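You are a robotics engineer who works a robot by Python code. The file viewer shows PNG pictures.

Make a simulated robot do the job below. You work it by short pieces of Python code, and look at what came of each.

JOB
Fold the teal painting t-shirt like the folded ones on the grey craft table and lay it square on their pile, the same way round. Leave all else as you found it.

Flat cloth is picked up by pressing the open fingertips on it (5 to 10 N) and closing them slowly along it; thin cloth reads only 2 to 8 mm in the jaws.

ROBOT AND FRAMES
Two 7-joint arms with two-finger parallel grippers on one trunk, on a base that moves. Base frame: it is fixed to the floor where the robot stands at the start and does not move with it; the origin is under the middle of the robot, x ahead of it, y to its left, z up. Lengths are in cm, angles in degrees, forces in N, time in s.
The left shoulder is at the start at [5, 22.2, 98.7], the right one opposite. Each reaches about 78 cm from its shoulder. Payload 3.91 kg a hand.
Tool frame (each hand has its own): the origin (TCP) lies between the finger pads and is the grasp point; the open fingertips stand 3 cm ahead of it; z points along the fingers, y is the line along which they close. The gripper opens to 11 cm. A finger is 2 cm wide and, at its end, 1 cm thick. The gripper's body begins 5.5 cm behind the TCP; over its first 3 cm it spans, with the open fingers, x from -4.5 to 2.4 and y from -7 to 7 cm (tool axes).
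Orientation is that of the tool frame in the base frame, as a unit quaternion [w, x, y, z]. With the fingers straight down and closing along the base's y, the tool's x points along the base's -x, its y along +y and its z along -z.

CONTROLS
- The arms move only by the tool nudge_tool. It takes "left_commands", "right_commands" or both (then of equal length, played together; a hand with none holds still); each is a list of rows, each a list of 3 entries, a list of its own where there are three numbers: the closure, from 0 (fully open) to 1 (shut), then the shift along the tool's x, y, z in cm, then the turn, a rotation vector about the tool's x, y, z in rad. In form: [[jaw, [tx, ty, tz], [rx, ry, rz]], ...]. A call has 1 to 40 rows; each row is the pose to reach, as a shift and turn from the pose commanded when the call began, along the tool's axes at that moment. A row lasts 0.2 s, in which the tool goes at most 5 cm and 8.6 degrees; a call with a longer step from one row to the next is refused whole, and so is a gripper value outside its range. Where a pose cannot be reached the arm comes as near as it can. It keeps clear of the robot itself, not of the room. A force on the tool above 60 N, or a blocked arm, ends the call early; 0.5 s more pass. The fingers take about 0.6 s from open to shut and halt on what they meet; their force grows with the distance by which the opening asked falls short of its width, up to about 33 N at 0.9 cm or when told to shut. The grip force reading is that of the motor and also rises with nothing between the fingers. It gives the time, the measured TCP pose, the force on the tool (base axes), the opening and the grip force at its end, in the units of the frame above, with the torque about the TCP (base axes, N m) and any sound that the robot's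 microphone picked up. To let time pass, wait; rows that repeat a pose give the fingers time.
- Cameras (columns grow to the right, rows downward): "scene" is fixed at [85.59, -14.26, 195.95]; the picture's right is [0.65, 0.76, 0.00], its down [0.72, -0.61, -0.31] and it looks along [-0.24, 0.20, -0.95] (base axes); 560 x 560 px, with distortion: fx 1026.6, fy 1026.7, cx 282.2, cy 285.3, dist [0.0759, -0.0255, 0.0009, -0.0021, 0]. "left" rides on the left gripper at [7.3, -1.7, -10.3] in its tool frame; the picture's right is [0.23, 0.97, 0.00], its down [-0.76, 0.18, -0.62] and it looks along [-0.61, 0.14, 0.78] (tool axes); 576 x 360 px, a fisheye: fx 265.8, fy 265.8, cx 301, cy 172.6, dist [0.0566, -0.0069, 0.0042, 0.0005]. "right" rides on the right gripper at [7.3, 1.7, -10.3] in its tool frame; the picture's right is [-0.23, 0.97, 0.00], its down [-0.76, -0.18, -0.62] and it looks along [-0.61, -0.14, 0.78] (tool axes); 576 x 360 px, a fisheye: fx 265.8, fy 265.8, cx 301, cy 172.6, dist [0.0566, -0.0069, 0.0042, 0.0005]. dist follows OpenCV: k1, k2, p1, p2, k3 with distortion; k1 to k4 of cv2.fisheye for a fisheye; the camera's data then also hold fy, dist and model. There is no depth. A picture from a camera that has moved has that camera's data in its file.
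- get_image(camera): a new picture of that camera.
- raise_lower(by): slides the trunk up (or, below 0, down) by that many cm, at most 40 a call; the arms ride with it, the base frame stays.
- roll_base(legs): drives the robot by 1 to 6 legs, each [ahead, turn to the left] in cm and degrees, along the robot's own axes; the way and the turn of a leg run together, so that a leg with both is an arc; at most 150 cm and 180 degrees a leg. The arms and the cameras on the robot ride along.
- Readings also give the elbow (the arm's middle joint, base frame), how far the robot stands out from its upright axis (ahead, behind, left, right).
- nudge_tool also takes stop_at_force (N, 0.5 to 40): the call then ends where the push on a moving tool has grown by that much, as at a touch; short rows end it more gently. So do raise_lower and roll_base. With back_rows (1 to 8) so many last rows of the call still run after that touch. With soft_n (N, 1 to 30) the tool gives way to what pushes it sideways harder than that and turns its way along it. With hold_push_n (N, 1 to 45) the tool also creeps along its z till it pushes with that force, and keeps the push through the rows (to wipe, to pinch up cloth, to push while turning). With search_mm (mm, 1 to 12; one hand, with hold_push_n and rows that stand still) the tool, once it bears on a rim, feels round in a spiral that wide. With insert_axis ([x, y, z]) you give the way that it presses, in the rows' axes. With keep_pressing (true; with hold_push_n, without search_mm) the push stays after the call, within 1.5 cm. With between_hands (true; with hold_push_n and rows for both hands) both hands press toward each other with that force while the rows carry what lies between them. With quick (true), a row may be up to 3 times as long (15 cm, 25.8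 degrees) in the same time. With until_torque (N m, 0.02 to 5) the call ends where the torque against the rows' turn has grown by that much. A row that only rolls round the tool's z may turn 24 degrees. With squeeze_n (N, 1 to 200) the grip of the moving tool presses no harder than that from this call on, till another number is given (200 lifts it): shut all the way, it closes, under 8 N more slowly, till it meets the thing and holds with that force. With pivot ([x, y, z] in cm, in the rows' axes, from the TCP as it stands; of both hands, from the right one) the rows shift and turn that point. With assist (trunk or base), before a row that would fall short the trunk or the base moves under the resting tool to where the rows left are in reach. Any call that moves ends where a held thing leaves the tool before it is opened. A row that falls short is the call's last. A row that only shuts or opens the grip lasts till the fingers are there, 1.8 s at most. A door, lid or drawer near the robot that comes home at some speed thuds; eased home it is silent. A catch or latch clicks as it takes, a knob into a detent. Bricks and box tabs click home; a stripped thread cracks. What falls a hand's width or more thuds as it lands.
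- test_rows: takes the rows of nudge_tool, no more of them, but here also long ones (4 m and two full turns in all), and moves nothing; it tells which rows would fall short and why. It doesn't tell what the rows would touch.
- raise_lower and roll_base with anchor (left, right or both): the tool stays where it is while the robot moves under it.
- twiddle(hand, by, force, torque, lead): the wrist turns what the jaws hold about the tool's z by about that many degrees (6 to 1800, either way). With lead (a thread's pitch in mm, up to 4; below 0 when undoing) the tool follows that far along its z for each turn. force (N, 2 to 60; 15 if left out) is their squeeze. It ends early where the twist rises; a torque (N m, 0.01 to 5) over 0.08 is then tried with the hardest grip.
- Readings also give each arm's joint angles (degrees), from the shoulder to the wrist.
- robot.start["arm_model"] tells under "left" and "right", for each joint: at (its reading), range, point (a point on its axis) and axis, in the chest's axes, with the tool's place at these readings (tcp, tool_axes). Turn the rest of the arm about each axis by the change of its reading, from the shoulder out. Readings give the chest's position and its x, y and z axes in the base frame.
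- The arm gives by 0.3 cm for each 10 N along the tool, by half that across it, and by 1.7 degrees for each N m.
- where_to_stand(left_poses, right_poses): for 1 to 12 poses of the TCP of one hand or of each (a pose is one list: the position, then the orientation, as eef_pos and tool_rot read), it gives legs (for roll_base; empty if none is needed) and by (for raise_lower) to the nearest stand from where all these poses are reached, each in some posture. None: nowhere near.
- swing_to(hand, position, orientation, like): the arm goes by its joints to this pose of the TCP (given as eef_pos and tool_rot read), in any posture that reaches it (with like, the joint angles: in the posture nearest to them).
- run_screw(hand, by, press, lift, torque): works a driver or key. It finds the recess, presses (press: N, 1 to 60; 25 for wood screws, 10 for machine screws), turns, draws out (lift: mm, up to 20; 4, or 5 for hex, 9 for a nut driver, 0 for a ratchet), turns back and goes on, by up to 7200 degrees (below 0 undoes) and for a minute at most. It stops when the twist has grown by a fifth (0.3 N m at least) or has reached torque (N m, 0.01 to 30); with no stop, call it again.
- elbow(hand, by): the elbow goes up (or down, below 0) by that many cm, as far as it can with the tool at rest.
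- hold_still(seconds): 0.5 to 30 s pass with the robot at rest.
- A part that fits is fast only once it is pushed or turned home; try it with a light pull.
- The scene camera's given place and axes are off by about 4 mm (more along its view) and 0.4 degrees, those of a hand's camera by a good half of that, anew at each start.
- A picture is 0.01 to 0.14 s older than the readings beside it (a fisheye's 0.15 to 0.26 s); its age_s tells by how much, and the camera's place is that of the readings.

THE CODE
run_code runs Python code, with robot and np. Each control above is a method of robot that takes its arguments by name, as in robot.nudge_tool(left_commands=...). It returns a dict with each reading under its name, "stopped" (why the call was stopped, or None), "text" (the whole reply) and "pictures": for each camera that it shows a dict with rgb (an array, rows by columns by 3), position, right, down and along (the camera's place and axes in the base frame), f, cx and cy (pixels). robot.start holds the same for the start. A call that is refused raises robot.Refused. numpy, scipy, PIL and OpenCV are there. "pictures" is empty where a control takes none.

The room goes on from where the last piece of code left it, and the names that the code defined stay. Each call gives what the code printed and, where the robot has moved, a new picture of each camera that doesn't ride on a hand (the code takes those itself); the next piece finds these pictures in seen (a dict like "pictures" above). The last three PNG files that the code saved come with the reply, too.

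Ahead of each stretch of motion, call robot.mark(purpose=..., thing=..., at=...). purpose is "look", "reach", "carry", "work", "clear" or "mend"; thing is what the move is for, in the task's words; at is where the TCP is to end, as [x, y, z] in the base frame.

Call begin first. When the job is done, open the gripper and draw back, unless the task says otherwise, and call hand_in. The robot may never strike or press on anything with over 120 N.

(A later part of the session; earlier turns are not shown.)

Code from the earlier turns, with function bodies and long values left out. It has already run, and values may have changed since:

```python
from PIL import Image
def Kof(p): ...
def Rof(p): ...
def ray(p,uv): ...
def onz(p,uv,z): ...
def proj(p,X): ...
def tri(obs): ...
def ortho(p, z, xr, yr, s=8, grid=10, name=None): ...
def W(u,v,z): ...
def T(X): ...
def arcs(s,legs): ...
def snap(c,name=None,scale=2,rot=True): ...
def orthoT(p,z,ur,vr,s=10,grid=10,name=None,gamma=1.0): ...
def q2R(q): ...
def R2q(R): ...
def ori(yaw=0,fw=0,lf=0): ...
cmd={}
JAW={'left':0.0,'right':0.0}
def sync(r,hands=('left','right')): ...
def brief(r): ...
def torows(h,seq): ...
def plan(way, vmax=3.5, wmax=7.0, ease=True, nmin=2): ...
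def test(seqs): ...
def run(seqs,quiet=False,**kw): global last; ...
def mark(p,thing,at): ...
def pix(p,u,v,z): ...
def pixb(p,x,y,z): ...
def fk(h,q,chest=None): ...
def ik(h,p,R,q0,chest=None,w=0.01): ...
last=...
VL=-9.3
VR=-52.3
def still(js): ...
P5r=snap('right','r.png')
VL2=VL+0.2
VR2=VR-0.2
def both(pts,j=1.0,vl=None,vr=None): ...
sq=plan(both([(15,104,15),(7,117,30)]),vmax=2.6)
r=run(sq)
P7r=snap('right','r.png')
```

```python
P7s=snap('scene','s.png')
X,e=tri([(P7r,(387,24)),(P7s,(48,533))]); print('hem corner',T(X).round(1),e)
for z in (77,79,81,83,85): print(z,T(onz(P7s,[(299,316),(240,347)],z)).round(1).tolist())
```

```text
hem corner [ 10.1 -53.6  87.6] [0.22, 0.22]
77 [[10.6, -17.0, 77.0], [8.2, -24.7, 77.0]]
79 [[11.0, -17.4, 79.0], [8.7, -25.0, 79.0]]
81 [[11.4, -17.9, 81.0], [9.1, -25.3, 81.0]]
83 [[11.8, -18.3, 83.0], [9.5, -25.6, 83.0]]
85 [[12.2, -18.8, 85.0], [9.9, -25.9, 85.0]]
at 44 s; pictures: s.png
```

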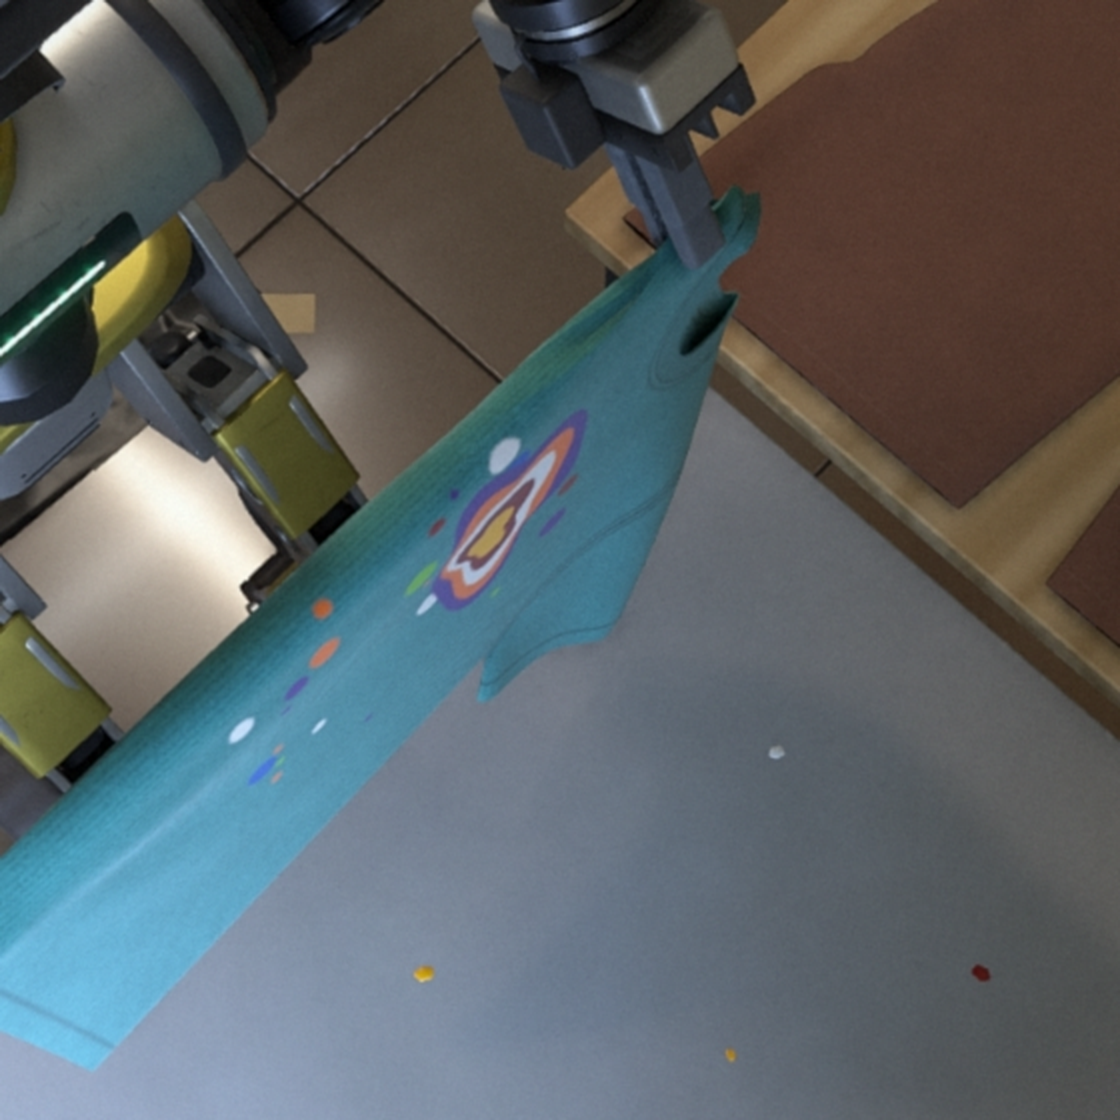

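```python
sq=plan(both([(10.5,115.8,30),(21,107.3,27),(33.3,97.0,25)]),vmax=2.0)
mark('work','teal painting t-shirt',W(33.3,VL,97))
r=run(sq)
P8l=snap('left','l.png'); P8r=snap('right','r.png')
```

```text
t 47.8 stopped None
left uvz [33.31 -9.07 96.49] F [-1.5, 0.5, -0.1] w 0.61 g 3.8 q [107.6, 43.4, -110.0, 93.9, 82.7, -65.4, -37.9] elb [  4.  10. 118.]
right uvz [ 33.48 -52.59  96.42] F [0.1, 2.5, 2.4] w 0.42 g 32.7 q [109.4, 43.5, -112.7, 94.4, 83.6, -64.3, -36.6] elb [  5. -72. 118.]
  > left joints allow a turn about the tool's z of: [130.0, -210.0]
  > right joints allow a turn about the tool's z of: [210.0, -130.0]
at 48 s; pictures: scene, l.png, r.png
```

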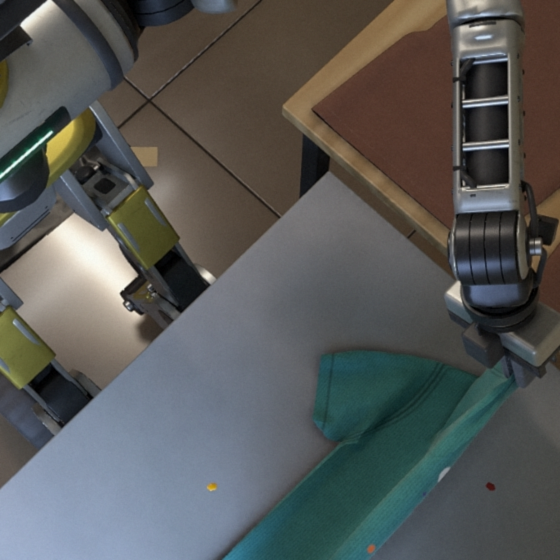

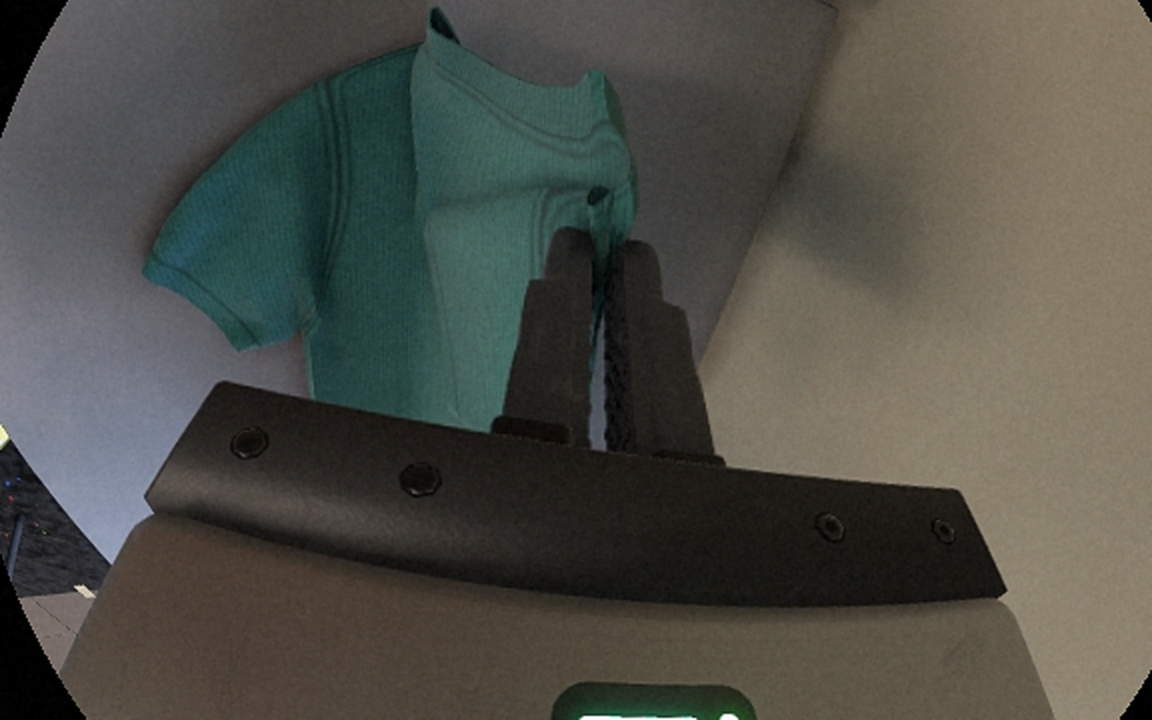

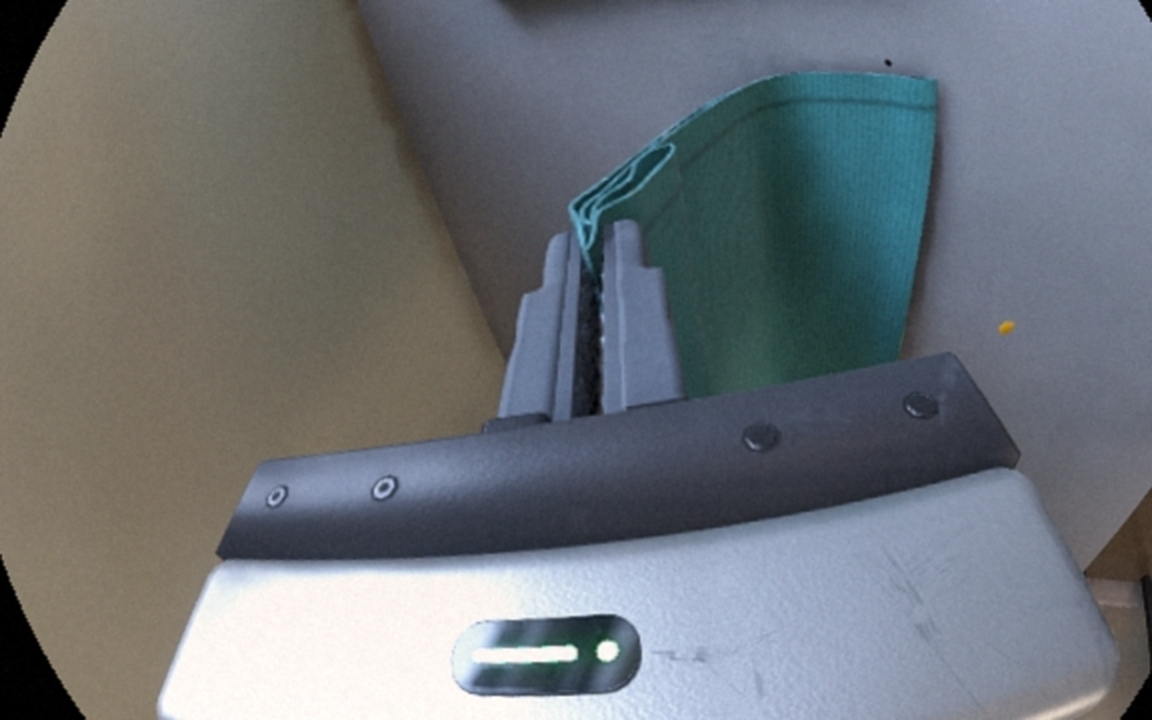

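```python
sync(last)
P8s=seen['scene']
print('scene side edge',T(onz(P8s,[(340,442),(280,502),(224,558)],76.6)).round(1).tolist())
print('scene sleeve',T(onz(P8s,[(321,354),(313,422),(330,441),(445,363)],76.6)).round(1).tolist())
print('right side edge',T(onz(P8r,[(468,40),(461,110),(451,175)],76.6)).round(1).tolist())
print('left',T(onz(P8l,[(71,136),(118,175),(152,165),(156,198),(160,41)],76.6)).round(1).tolist())
print('tri sleeve tip',T(tri([(P8l,(71,136)),(P8s,(321,354))])[0]))
print('tri armpit',T(tri([(P8l,(152,166)),(P8s,(339,442))])[0]))
orthoT(P8s,76.5,(0,50),(-60,5),s=14,grid=5,name='o.png')
```

```text
scene side edge [[24.5, -24.6, 76.6], [24.3, -34.3, 76.6], [24.0, -43.1, 76.6]]
scene sleeve [[15.7, -18.5, 76.6], [20.7, -25.1, 76.6], [23.6, -25.3, 76.6], [27.1, -9.0, 76.6]]
right side edge [[24.1, -53.3, 76.6], [24.4, -45.5, 76.6], [24.5, -36.0, 76.6]]
left [[15.4, -18.5, 76.6], [20.0, -25.0, 76.6], [24.7, -24.0, 76.6], [24.4, -30.0, 76.6], [26.6, -8.4, 76.6]]
tri sleeve tip [ 15.61581746 -18.45794823  76.77579092]
tri armpit [ 24.50505211 -24.59066292  76.03205839]
at 48 s; pictures: o.png
```

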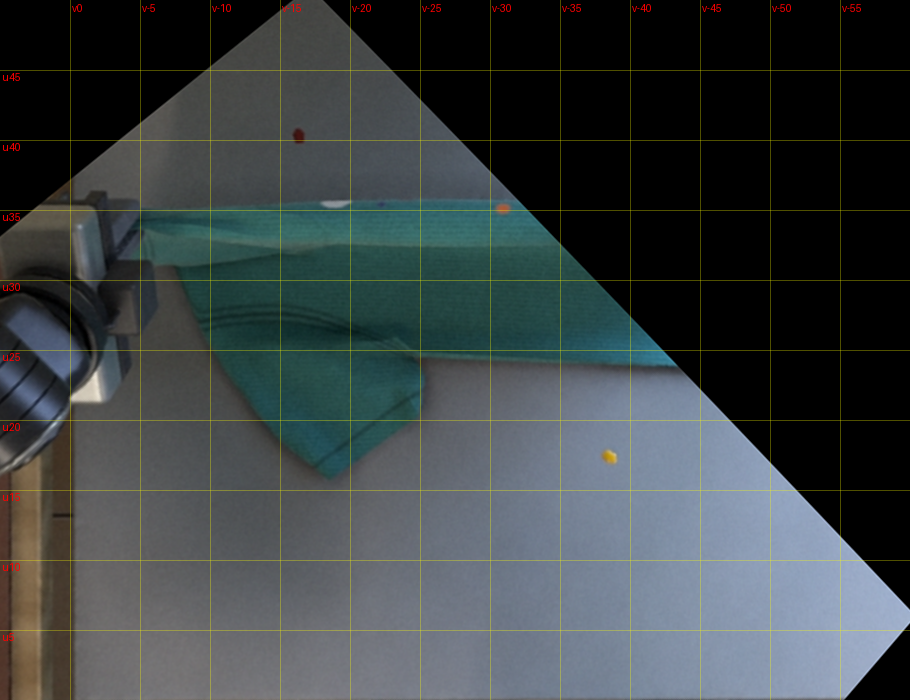

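```python
sq=plan(both([(32,93.4,27),(24,86,37),(15.0,80.6,47)]),vmax=1.6)
r=robot.test_rows(**{h+'_commands':torows(h,s) for h,s in sq.items()}); print(r['text'])
assert 'every row is in reach' in r['text']
mark('work','teal painting t-shirt',W(15,VL,80.6))
r=run(sq)
P9l=snap('left','l.png'); P9r=snap('right','r.png')
```

```text
every row is in reach
t 52.4 stopped None
left uvz [15.03 -9.2  80.62] F [1.9, 2.4, 1.0] w 0.61 g 3.5 q [76.1, 60.7, -122.9, 136.0, -0.6, -71.0, 15.5] elb [ -2.  16. 106.]
right uvz [ 14.96 -52.33  80.71] F [0.3, 0.1, -0.4] w 0.42 g 32.8 q [77.6, 59.6, -124.6, 136.8, 0.2, -73.1, 17.2] elb [ -1. -78. 107.]
  > left joints allow a turn about the tool's z of: [200.0, -260.0]
  > right joints allow a turn about the tool's z of: [260.0, -200.0]
at 53 s; pictures: scene, l.png, r.png
```

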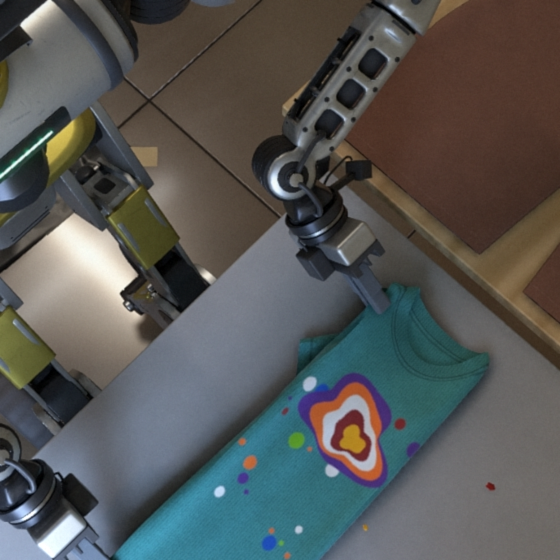

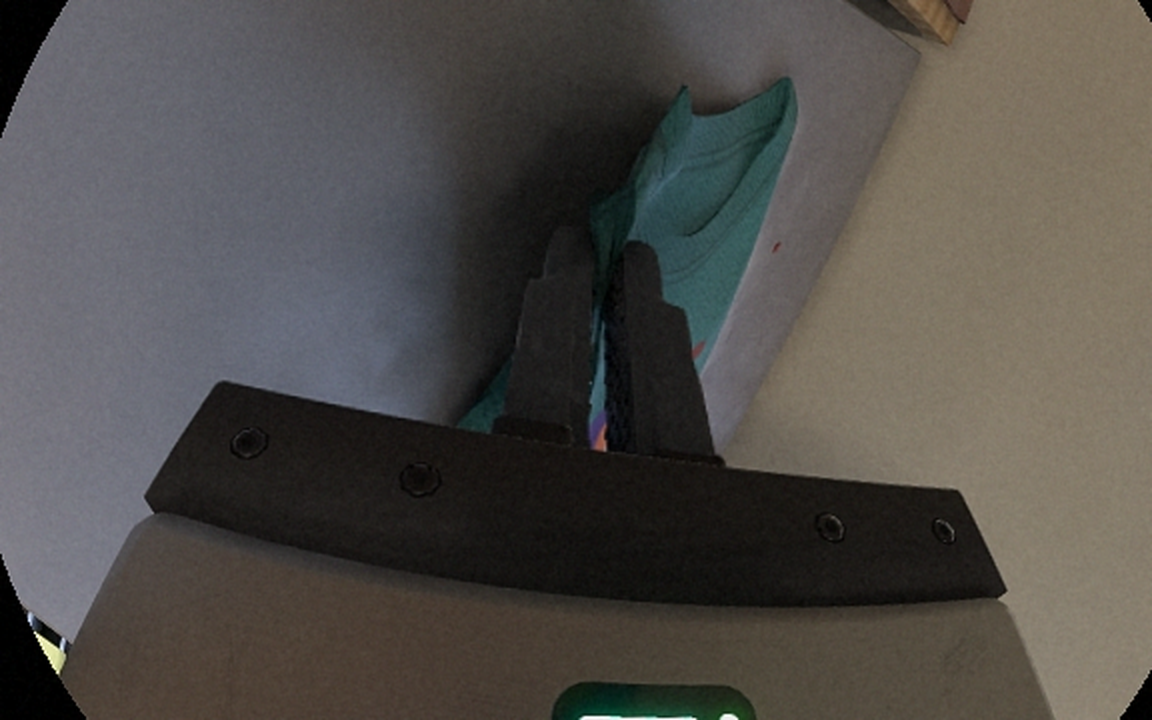

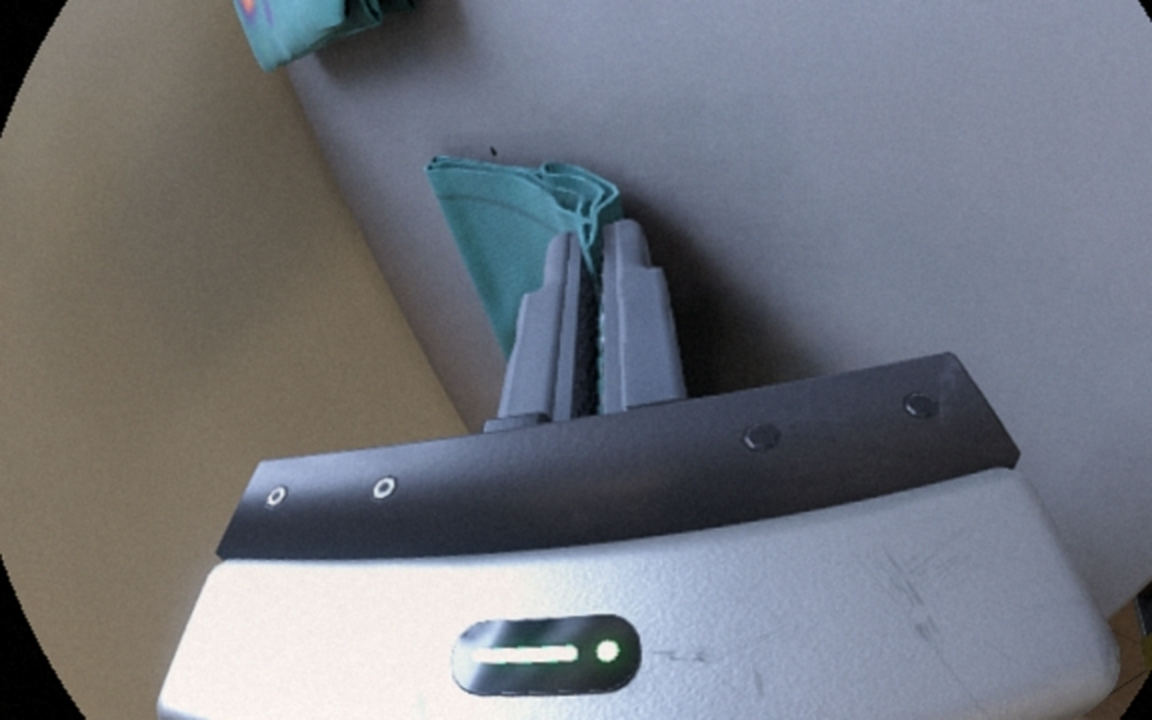

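```python
P9s=seen['scene']
orthoT(P9s,77,(5,40),(-55,0),s=20,grid=5,name='o.png')
print(T(onz(P9r,[(214,83)],76.8)))
Image.fromarray(P9r['rgb'][50:170,190:350]).resize((1120,840),Image.BICUBIC).save('c2.png')
```

```text
[[ 31.71117998 -53.41494162  76.8       ]]
at 53 s; pictures: o.png, c2.png
```

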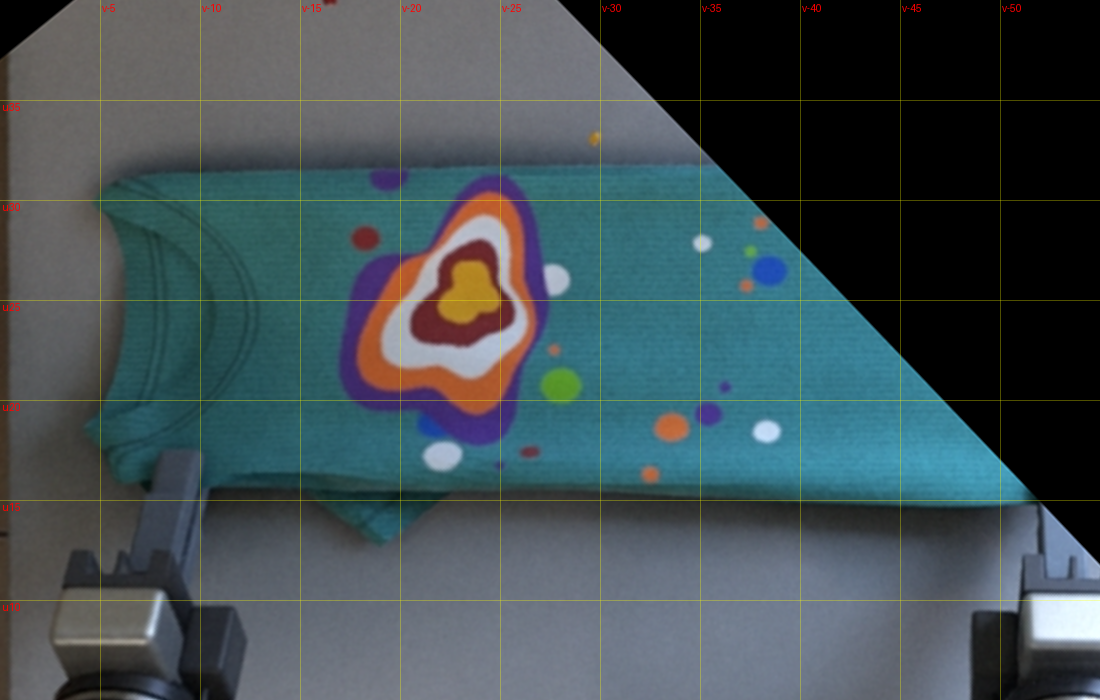

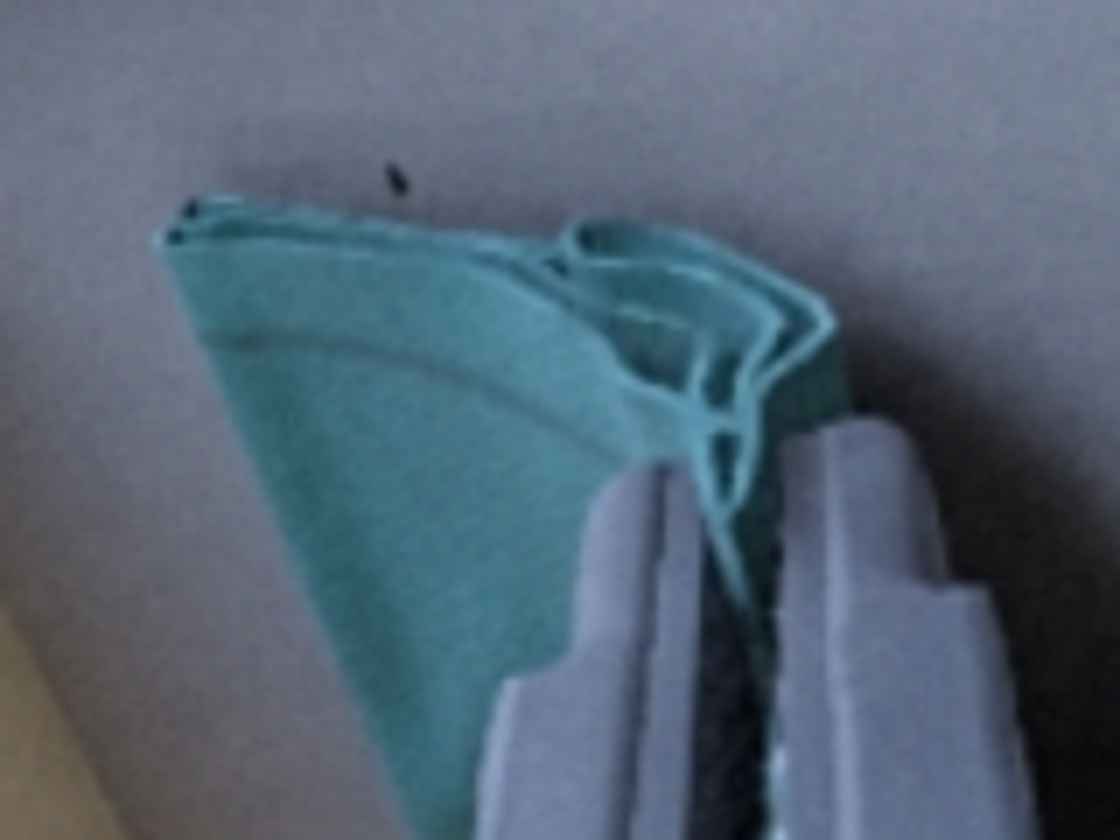

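```python
def tips2tcp(pts): return [(u-3*np.sin(np.radians(f)),z+3*np.cos(np.radians(f)),f) for u,z,f in pts]
sq=plan(both(tips2tcp([(24,85.2,38),(29.5,91.3,30),(30.8,95.8,27)])),vmax=1.8)
mark('mend','teal painting t-shirt',sq['left'][-1][0])
r=run(sq)
P10l=snap('left','l.png'); P10r=snap('right','r.png')
```

```text
t 56.3 stopped None
left uvz [29.33 -9.17 98.5 ] F [0.5, 1.0, -0.5] w 0.61 g 3.7 q [107.8, 50.1, -104.9, 106.3, 77.4, -70.5, -31.0] elb [  2.  13. 117.]
right uvz [ 29.4  -52.42  98.61] F [1.7, 1.9, -1.8] w 0.41 g 33.5 q [109.5, 50.2, -106.6, 106.7, 78.4, -70.3, -30.1] elb [  3. -75. 118.]
  > left joints allow a turn about the tool's z of: [140.0, -200.0]
  > right joints allow a turn about the tool's z of: [200.0, -140.0]
at 57 s; pictures: scene, l.png, r.png
```

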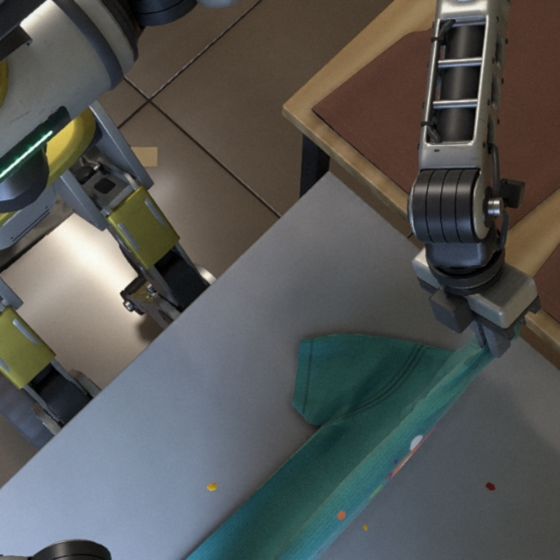

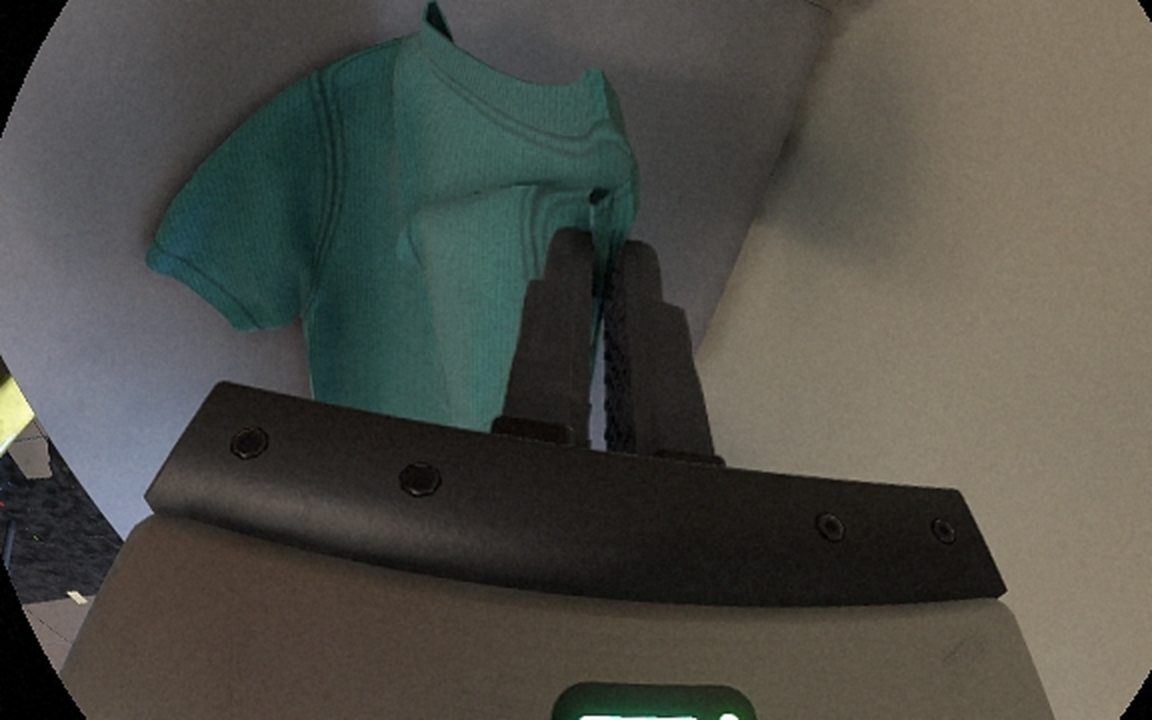

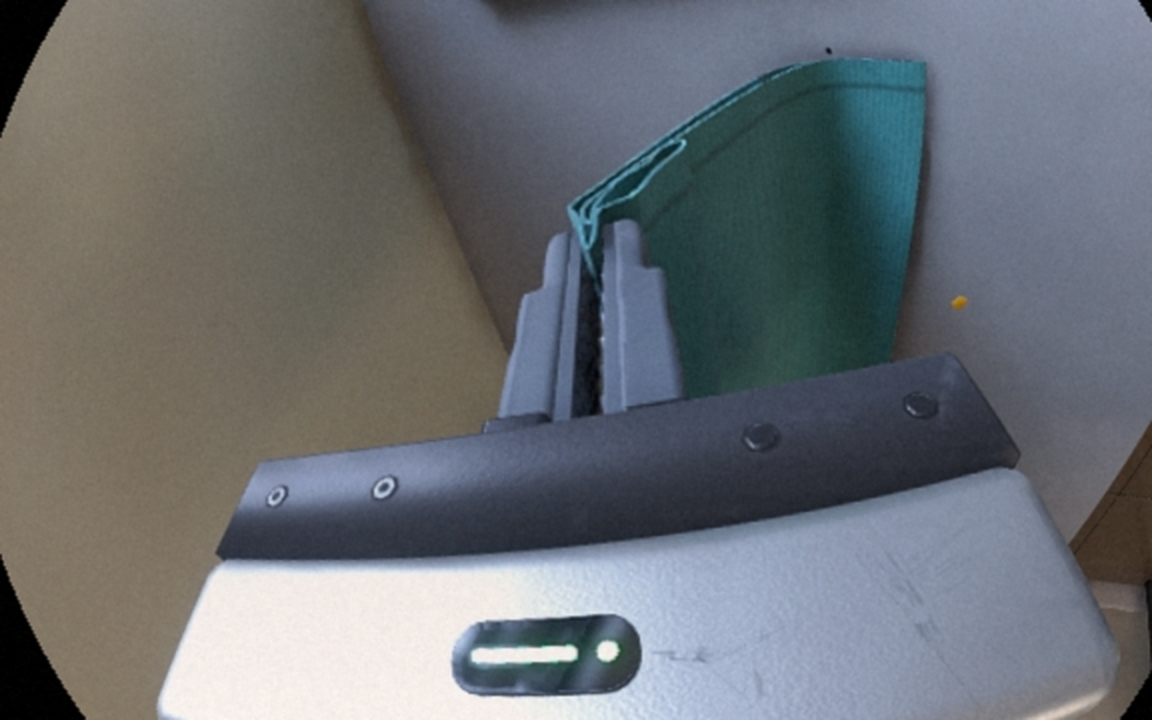

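```python
P10s=seen['scene']
print('scene side edge',T(onz(P10s,[(318,428),(250,497),(188,558)],76.6)).round(1).tolist())
print('scene sleeve',T(onz(P10s,[(300,341),(293,404)],76.6)).round(1).tolist())
print('right side edge',T(onz(P10r,[(463,31),(456,110),(446,175)],76.6)).round(1).tolist())
print('left',T(onz(P10l,[(73,130),(118,165),(151,160),(156,198),(160,35)],76.6)).round(1).tolist())
Image.fromarray(P10l['rgb'][0:220,60:330]).resize((1080,880),Image.BICUBIC).point(lambda x:255*(x/255)**0.6).save('c1.png')
```

```text
scene side edge [[21.6, -25.2, 76.6], [21.4, -36.3, 76.6], [21.1, -45.9, 76.6]]
scene sleeve [[12.8, -19.1, 76.6], [17.5, -25.2, 76.6]]
right side edge [[21.3, -53.5, 76.6], [21.7, -44.2, 76.6], [22.0, -34.0, 76.6]]
left [[12.5, -18.9, 76.6], [17.1, -24.9, 76.6], [21.7, -24.7, 76.6], [21.5, -31.9, 76.6], [23.5, -8.4, 76.6]]
at 57 s; pictures: c1.png
```

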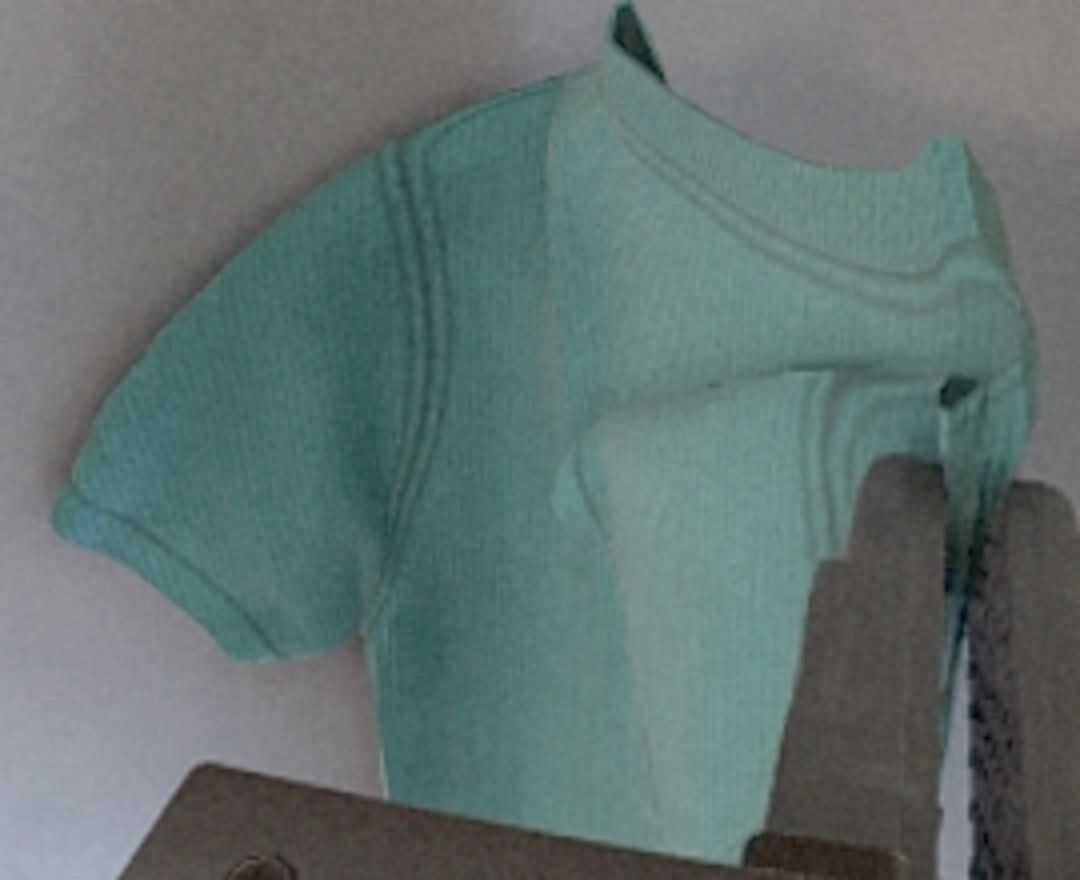

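```python
sq=plan(both(tips2tcp([(22,87.1,36),(12.8,78.4,45)])),vmax=1.6)
r=robot.test_rows(**{h+'_commands':torows(h,s) for h,s in sq.items()}); print(r['text'])
assert 'every row is in reach' in r['text']
mark('work','teal painting t-shirt',sq['left'][-1][0])
r=run(sq)
P11l=snap('left','l.png'); P11r=snap('right','r.png'); P11s=snap('scene')
orthoT(P11s,77,(5,40),(-55,0),s=20,grid=5,name='o.png')
```

```text
every row is in reach
t 61.0 stopped None
left uvz [10.7  -9.16 80.5 ] F [1.5, 1.0, 1.5] w 0.61 g 3.8 q [71.7, 63.7, -123.7, 142.3, -4.2, -75.4, 15.1] elb [ -4.  17. 106.]
right uvz [ 10.58 -52.33  80.68] F [2.1, 0.8, -1.0] w 0.41 g 33.0 q [71.3, 62.8, -123.7, 143.2, -3.9, -77.8, 16.2] elb [ -3. -79. 105.]
  > left joints allow a turn about the tool's z of: [200.0, -260.0]
  > right joints allow a turn about the tool's z of: [260.0, -200.0]
at 62 s; pictures: scene, l.png, r.png, o.png
```

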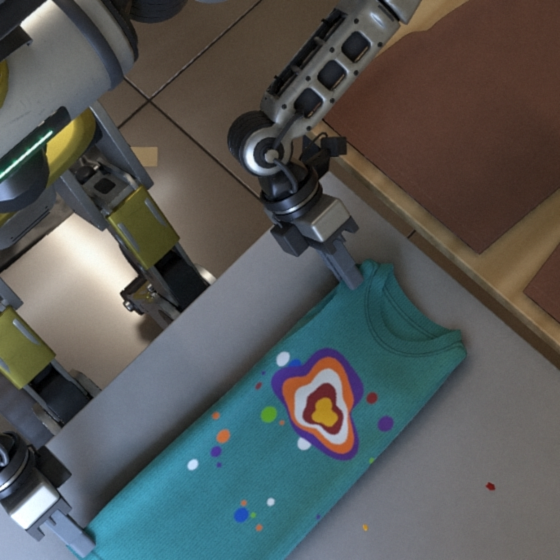

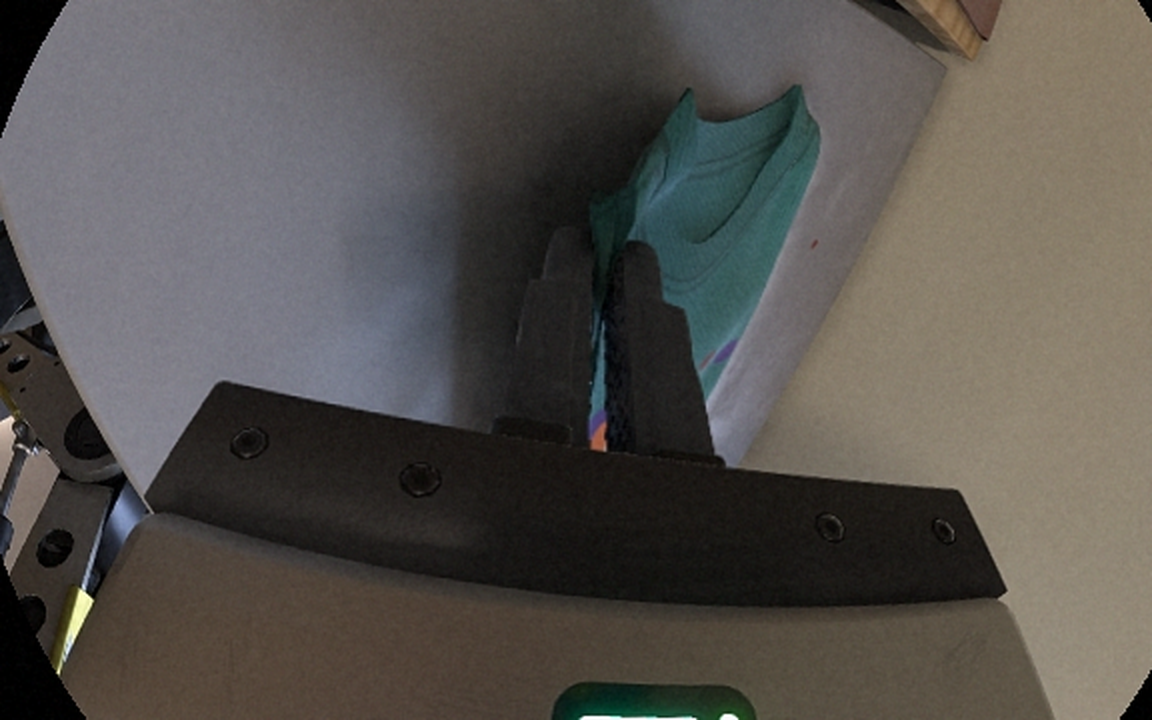

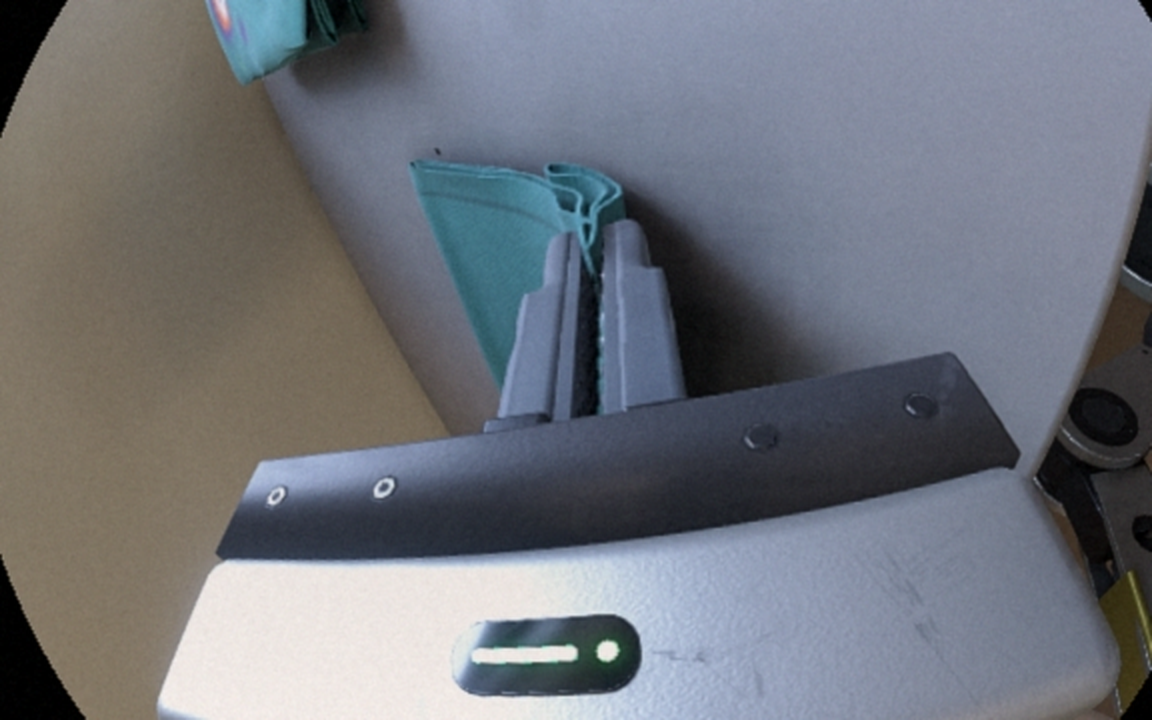

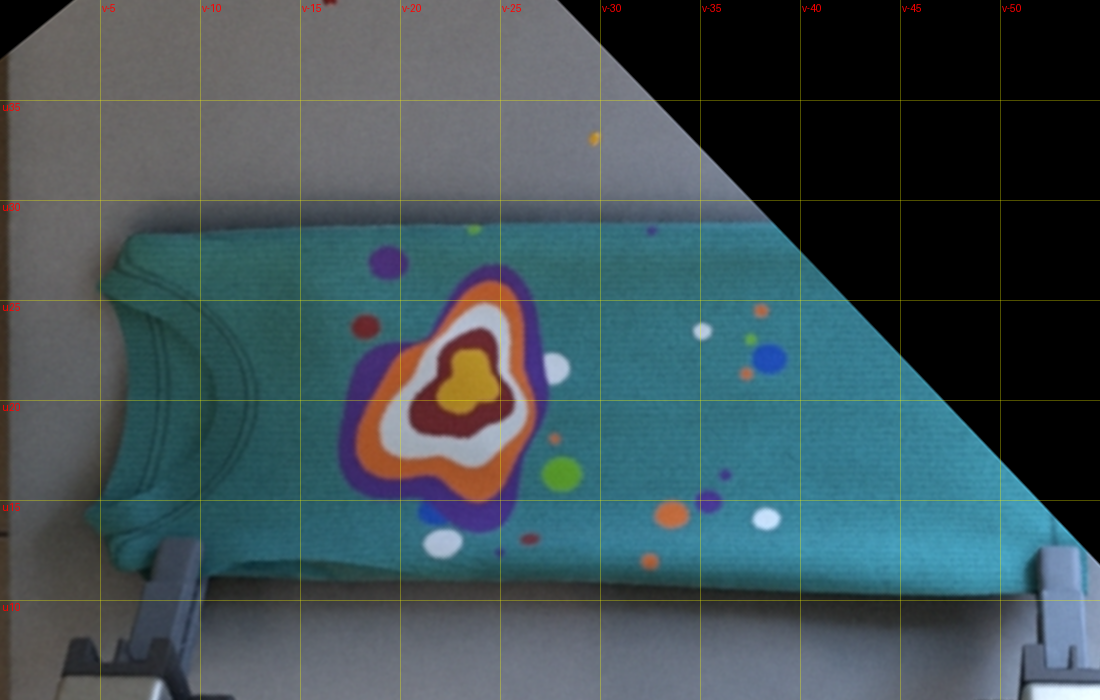

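```python
JO=0.68
pts=tips2tcp([(11.6,79.4,35),(9.9,81.4,17),(9.6,85,5)])
s1={h:[(cmd[h][0],cmd[h][1],JO)] for h in ('left','right')}
way=both(pts,j=JO)
way['left'].append((W(13,-11,93),ori(-110,2),0.55)); way['right'].append((W(10.5,-50,93),ori(70,5),0.55))
JAW['left']=JAW['right']=JO
sq=plan(way,vmax=2.0,wmax=6)
sq={h:s1[h]+sq[h] for h in sq}
r=robot.test_rows(**{h+'_commands':torows(h,s) for h,s in sq.items()}); print(r['text'])
assert 'every row is in reach' in r['text']
mark('clear','teal painting t-shirt',sq['left'][-1][0])
r=run(sq)
P12l=snap('left','l.png'); P12r=snap('right','r.png'); P12s=snap('scene')
orthoT(P12s,77,(5,40),(-55,0),s=20,grid=5,name='o.png')
```

```text
left hand would fall short: row 4, 5, 6 (row 4: joint 4 at its end (1 is at the shoulder); short by 1.0 cm and 5.0 degrees; another posture of the arm reaches the last pose; with assist the robot looks for a place from which the rows are in reach)
right hand would fall short: row 3, 4, 5, 6, 7, 8, 9, 10, 11 (row 3: joint 4 at its end (1 is at the shoulder); short by 0.6 cm and 3.0 degrees; another posture of the arm reaches the last pose; with assist the robot looks for a place from which the rows are in reach)
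Traceback (most recent call last):
  File "code27", line 11, in <module>
    assert 'every row is in reach' in r['text']
           ^^^^^^^^^^^^^^^^^^^^^^^^^^^^^^^^^^^^
AssertionError
at 62 s; pictures: scene
```

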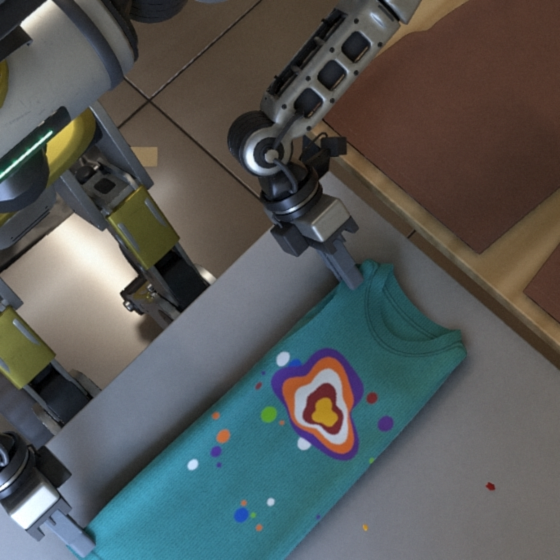

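```python
def mk(tp):
    way=both(tips2tcp(tp),j=JO)
    way['left'].append((W(13,-11,93),ori(-110,-2),0.55)); way['right'].append((W(11,-50,93),ori(70,0),0.55))
    sq=plan(way,vmax=2.0,wmax=6)
    return {h:s1[h]+sq[h] for h in sq}
for tp in ([(12.0,78.8,33),(10.2,80.4,12),(9.8,84,-3)],[(12.1,78.6,31),(10.3,80.2,8),(9.9,84,-6)]):
    sq=mk(tp)
    r=robot.test_rows(**{h+'_commands':torows(h,s) for h,s in sq.items()}); print(r['text'])
    if 'every row is in reach' in r['text']: break
assert 'every row is in reach' in r['text']
mark('clear','teal painting t-shirt',sq['left'][-1][0])
r=run(sq)
P12l=snap('left','l.png'); P12r=snap('right','r.png'); P12s=snap('scene')
orthoT(P12s,77,(5,40),(-55,0),s=20,grid=5,name='o.png')
```

```text
every row is in reach
t 65.3 stopped None
left uvz [ 12.95 -11.11  93.04] F [0.0, 0.3, 0.8] w 4.81 g 0.1 q [103.8, 54.6, -104.4, 123.5, 96.9, -84.0, -42.7] elb [  1.  14. 115.]
right uvz [ 10.97 -49.81  93.17] F [1.9, 1.0, -1.5] w 4.85 g 0.1 q [103.4, 55.8, -103.1, 129.9, 94.8, -84.0, 3.7] elb [  1. -77. 115.]
  > left joints allow a turn about the tool's z of: [130.0, -210.0]
  > right joints allow a turn about the tool's z of: [170.0, -170.0]
at 65 s; pictures: scene, l.png, r.png, o.png
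```

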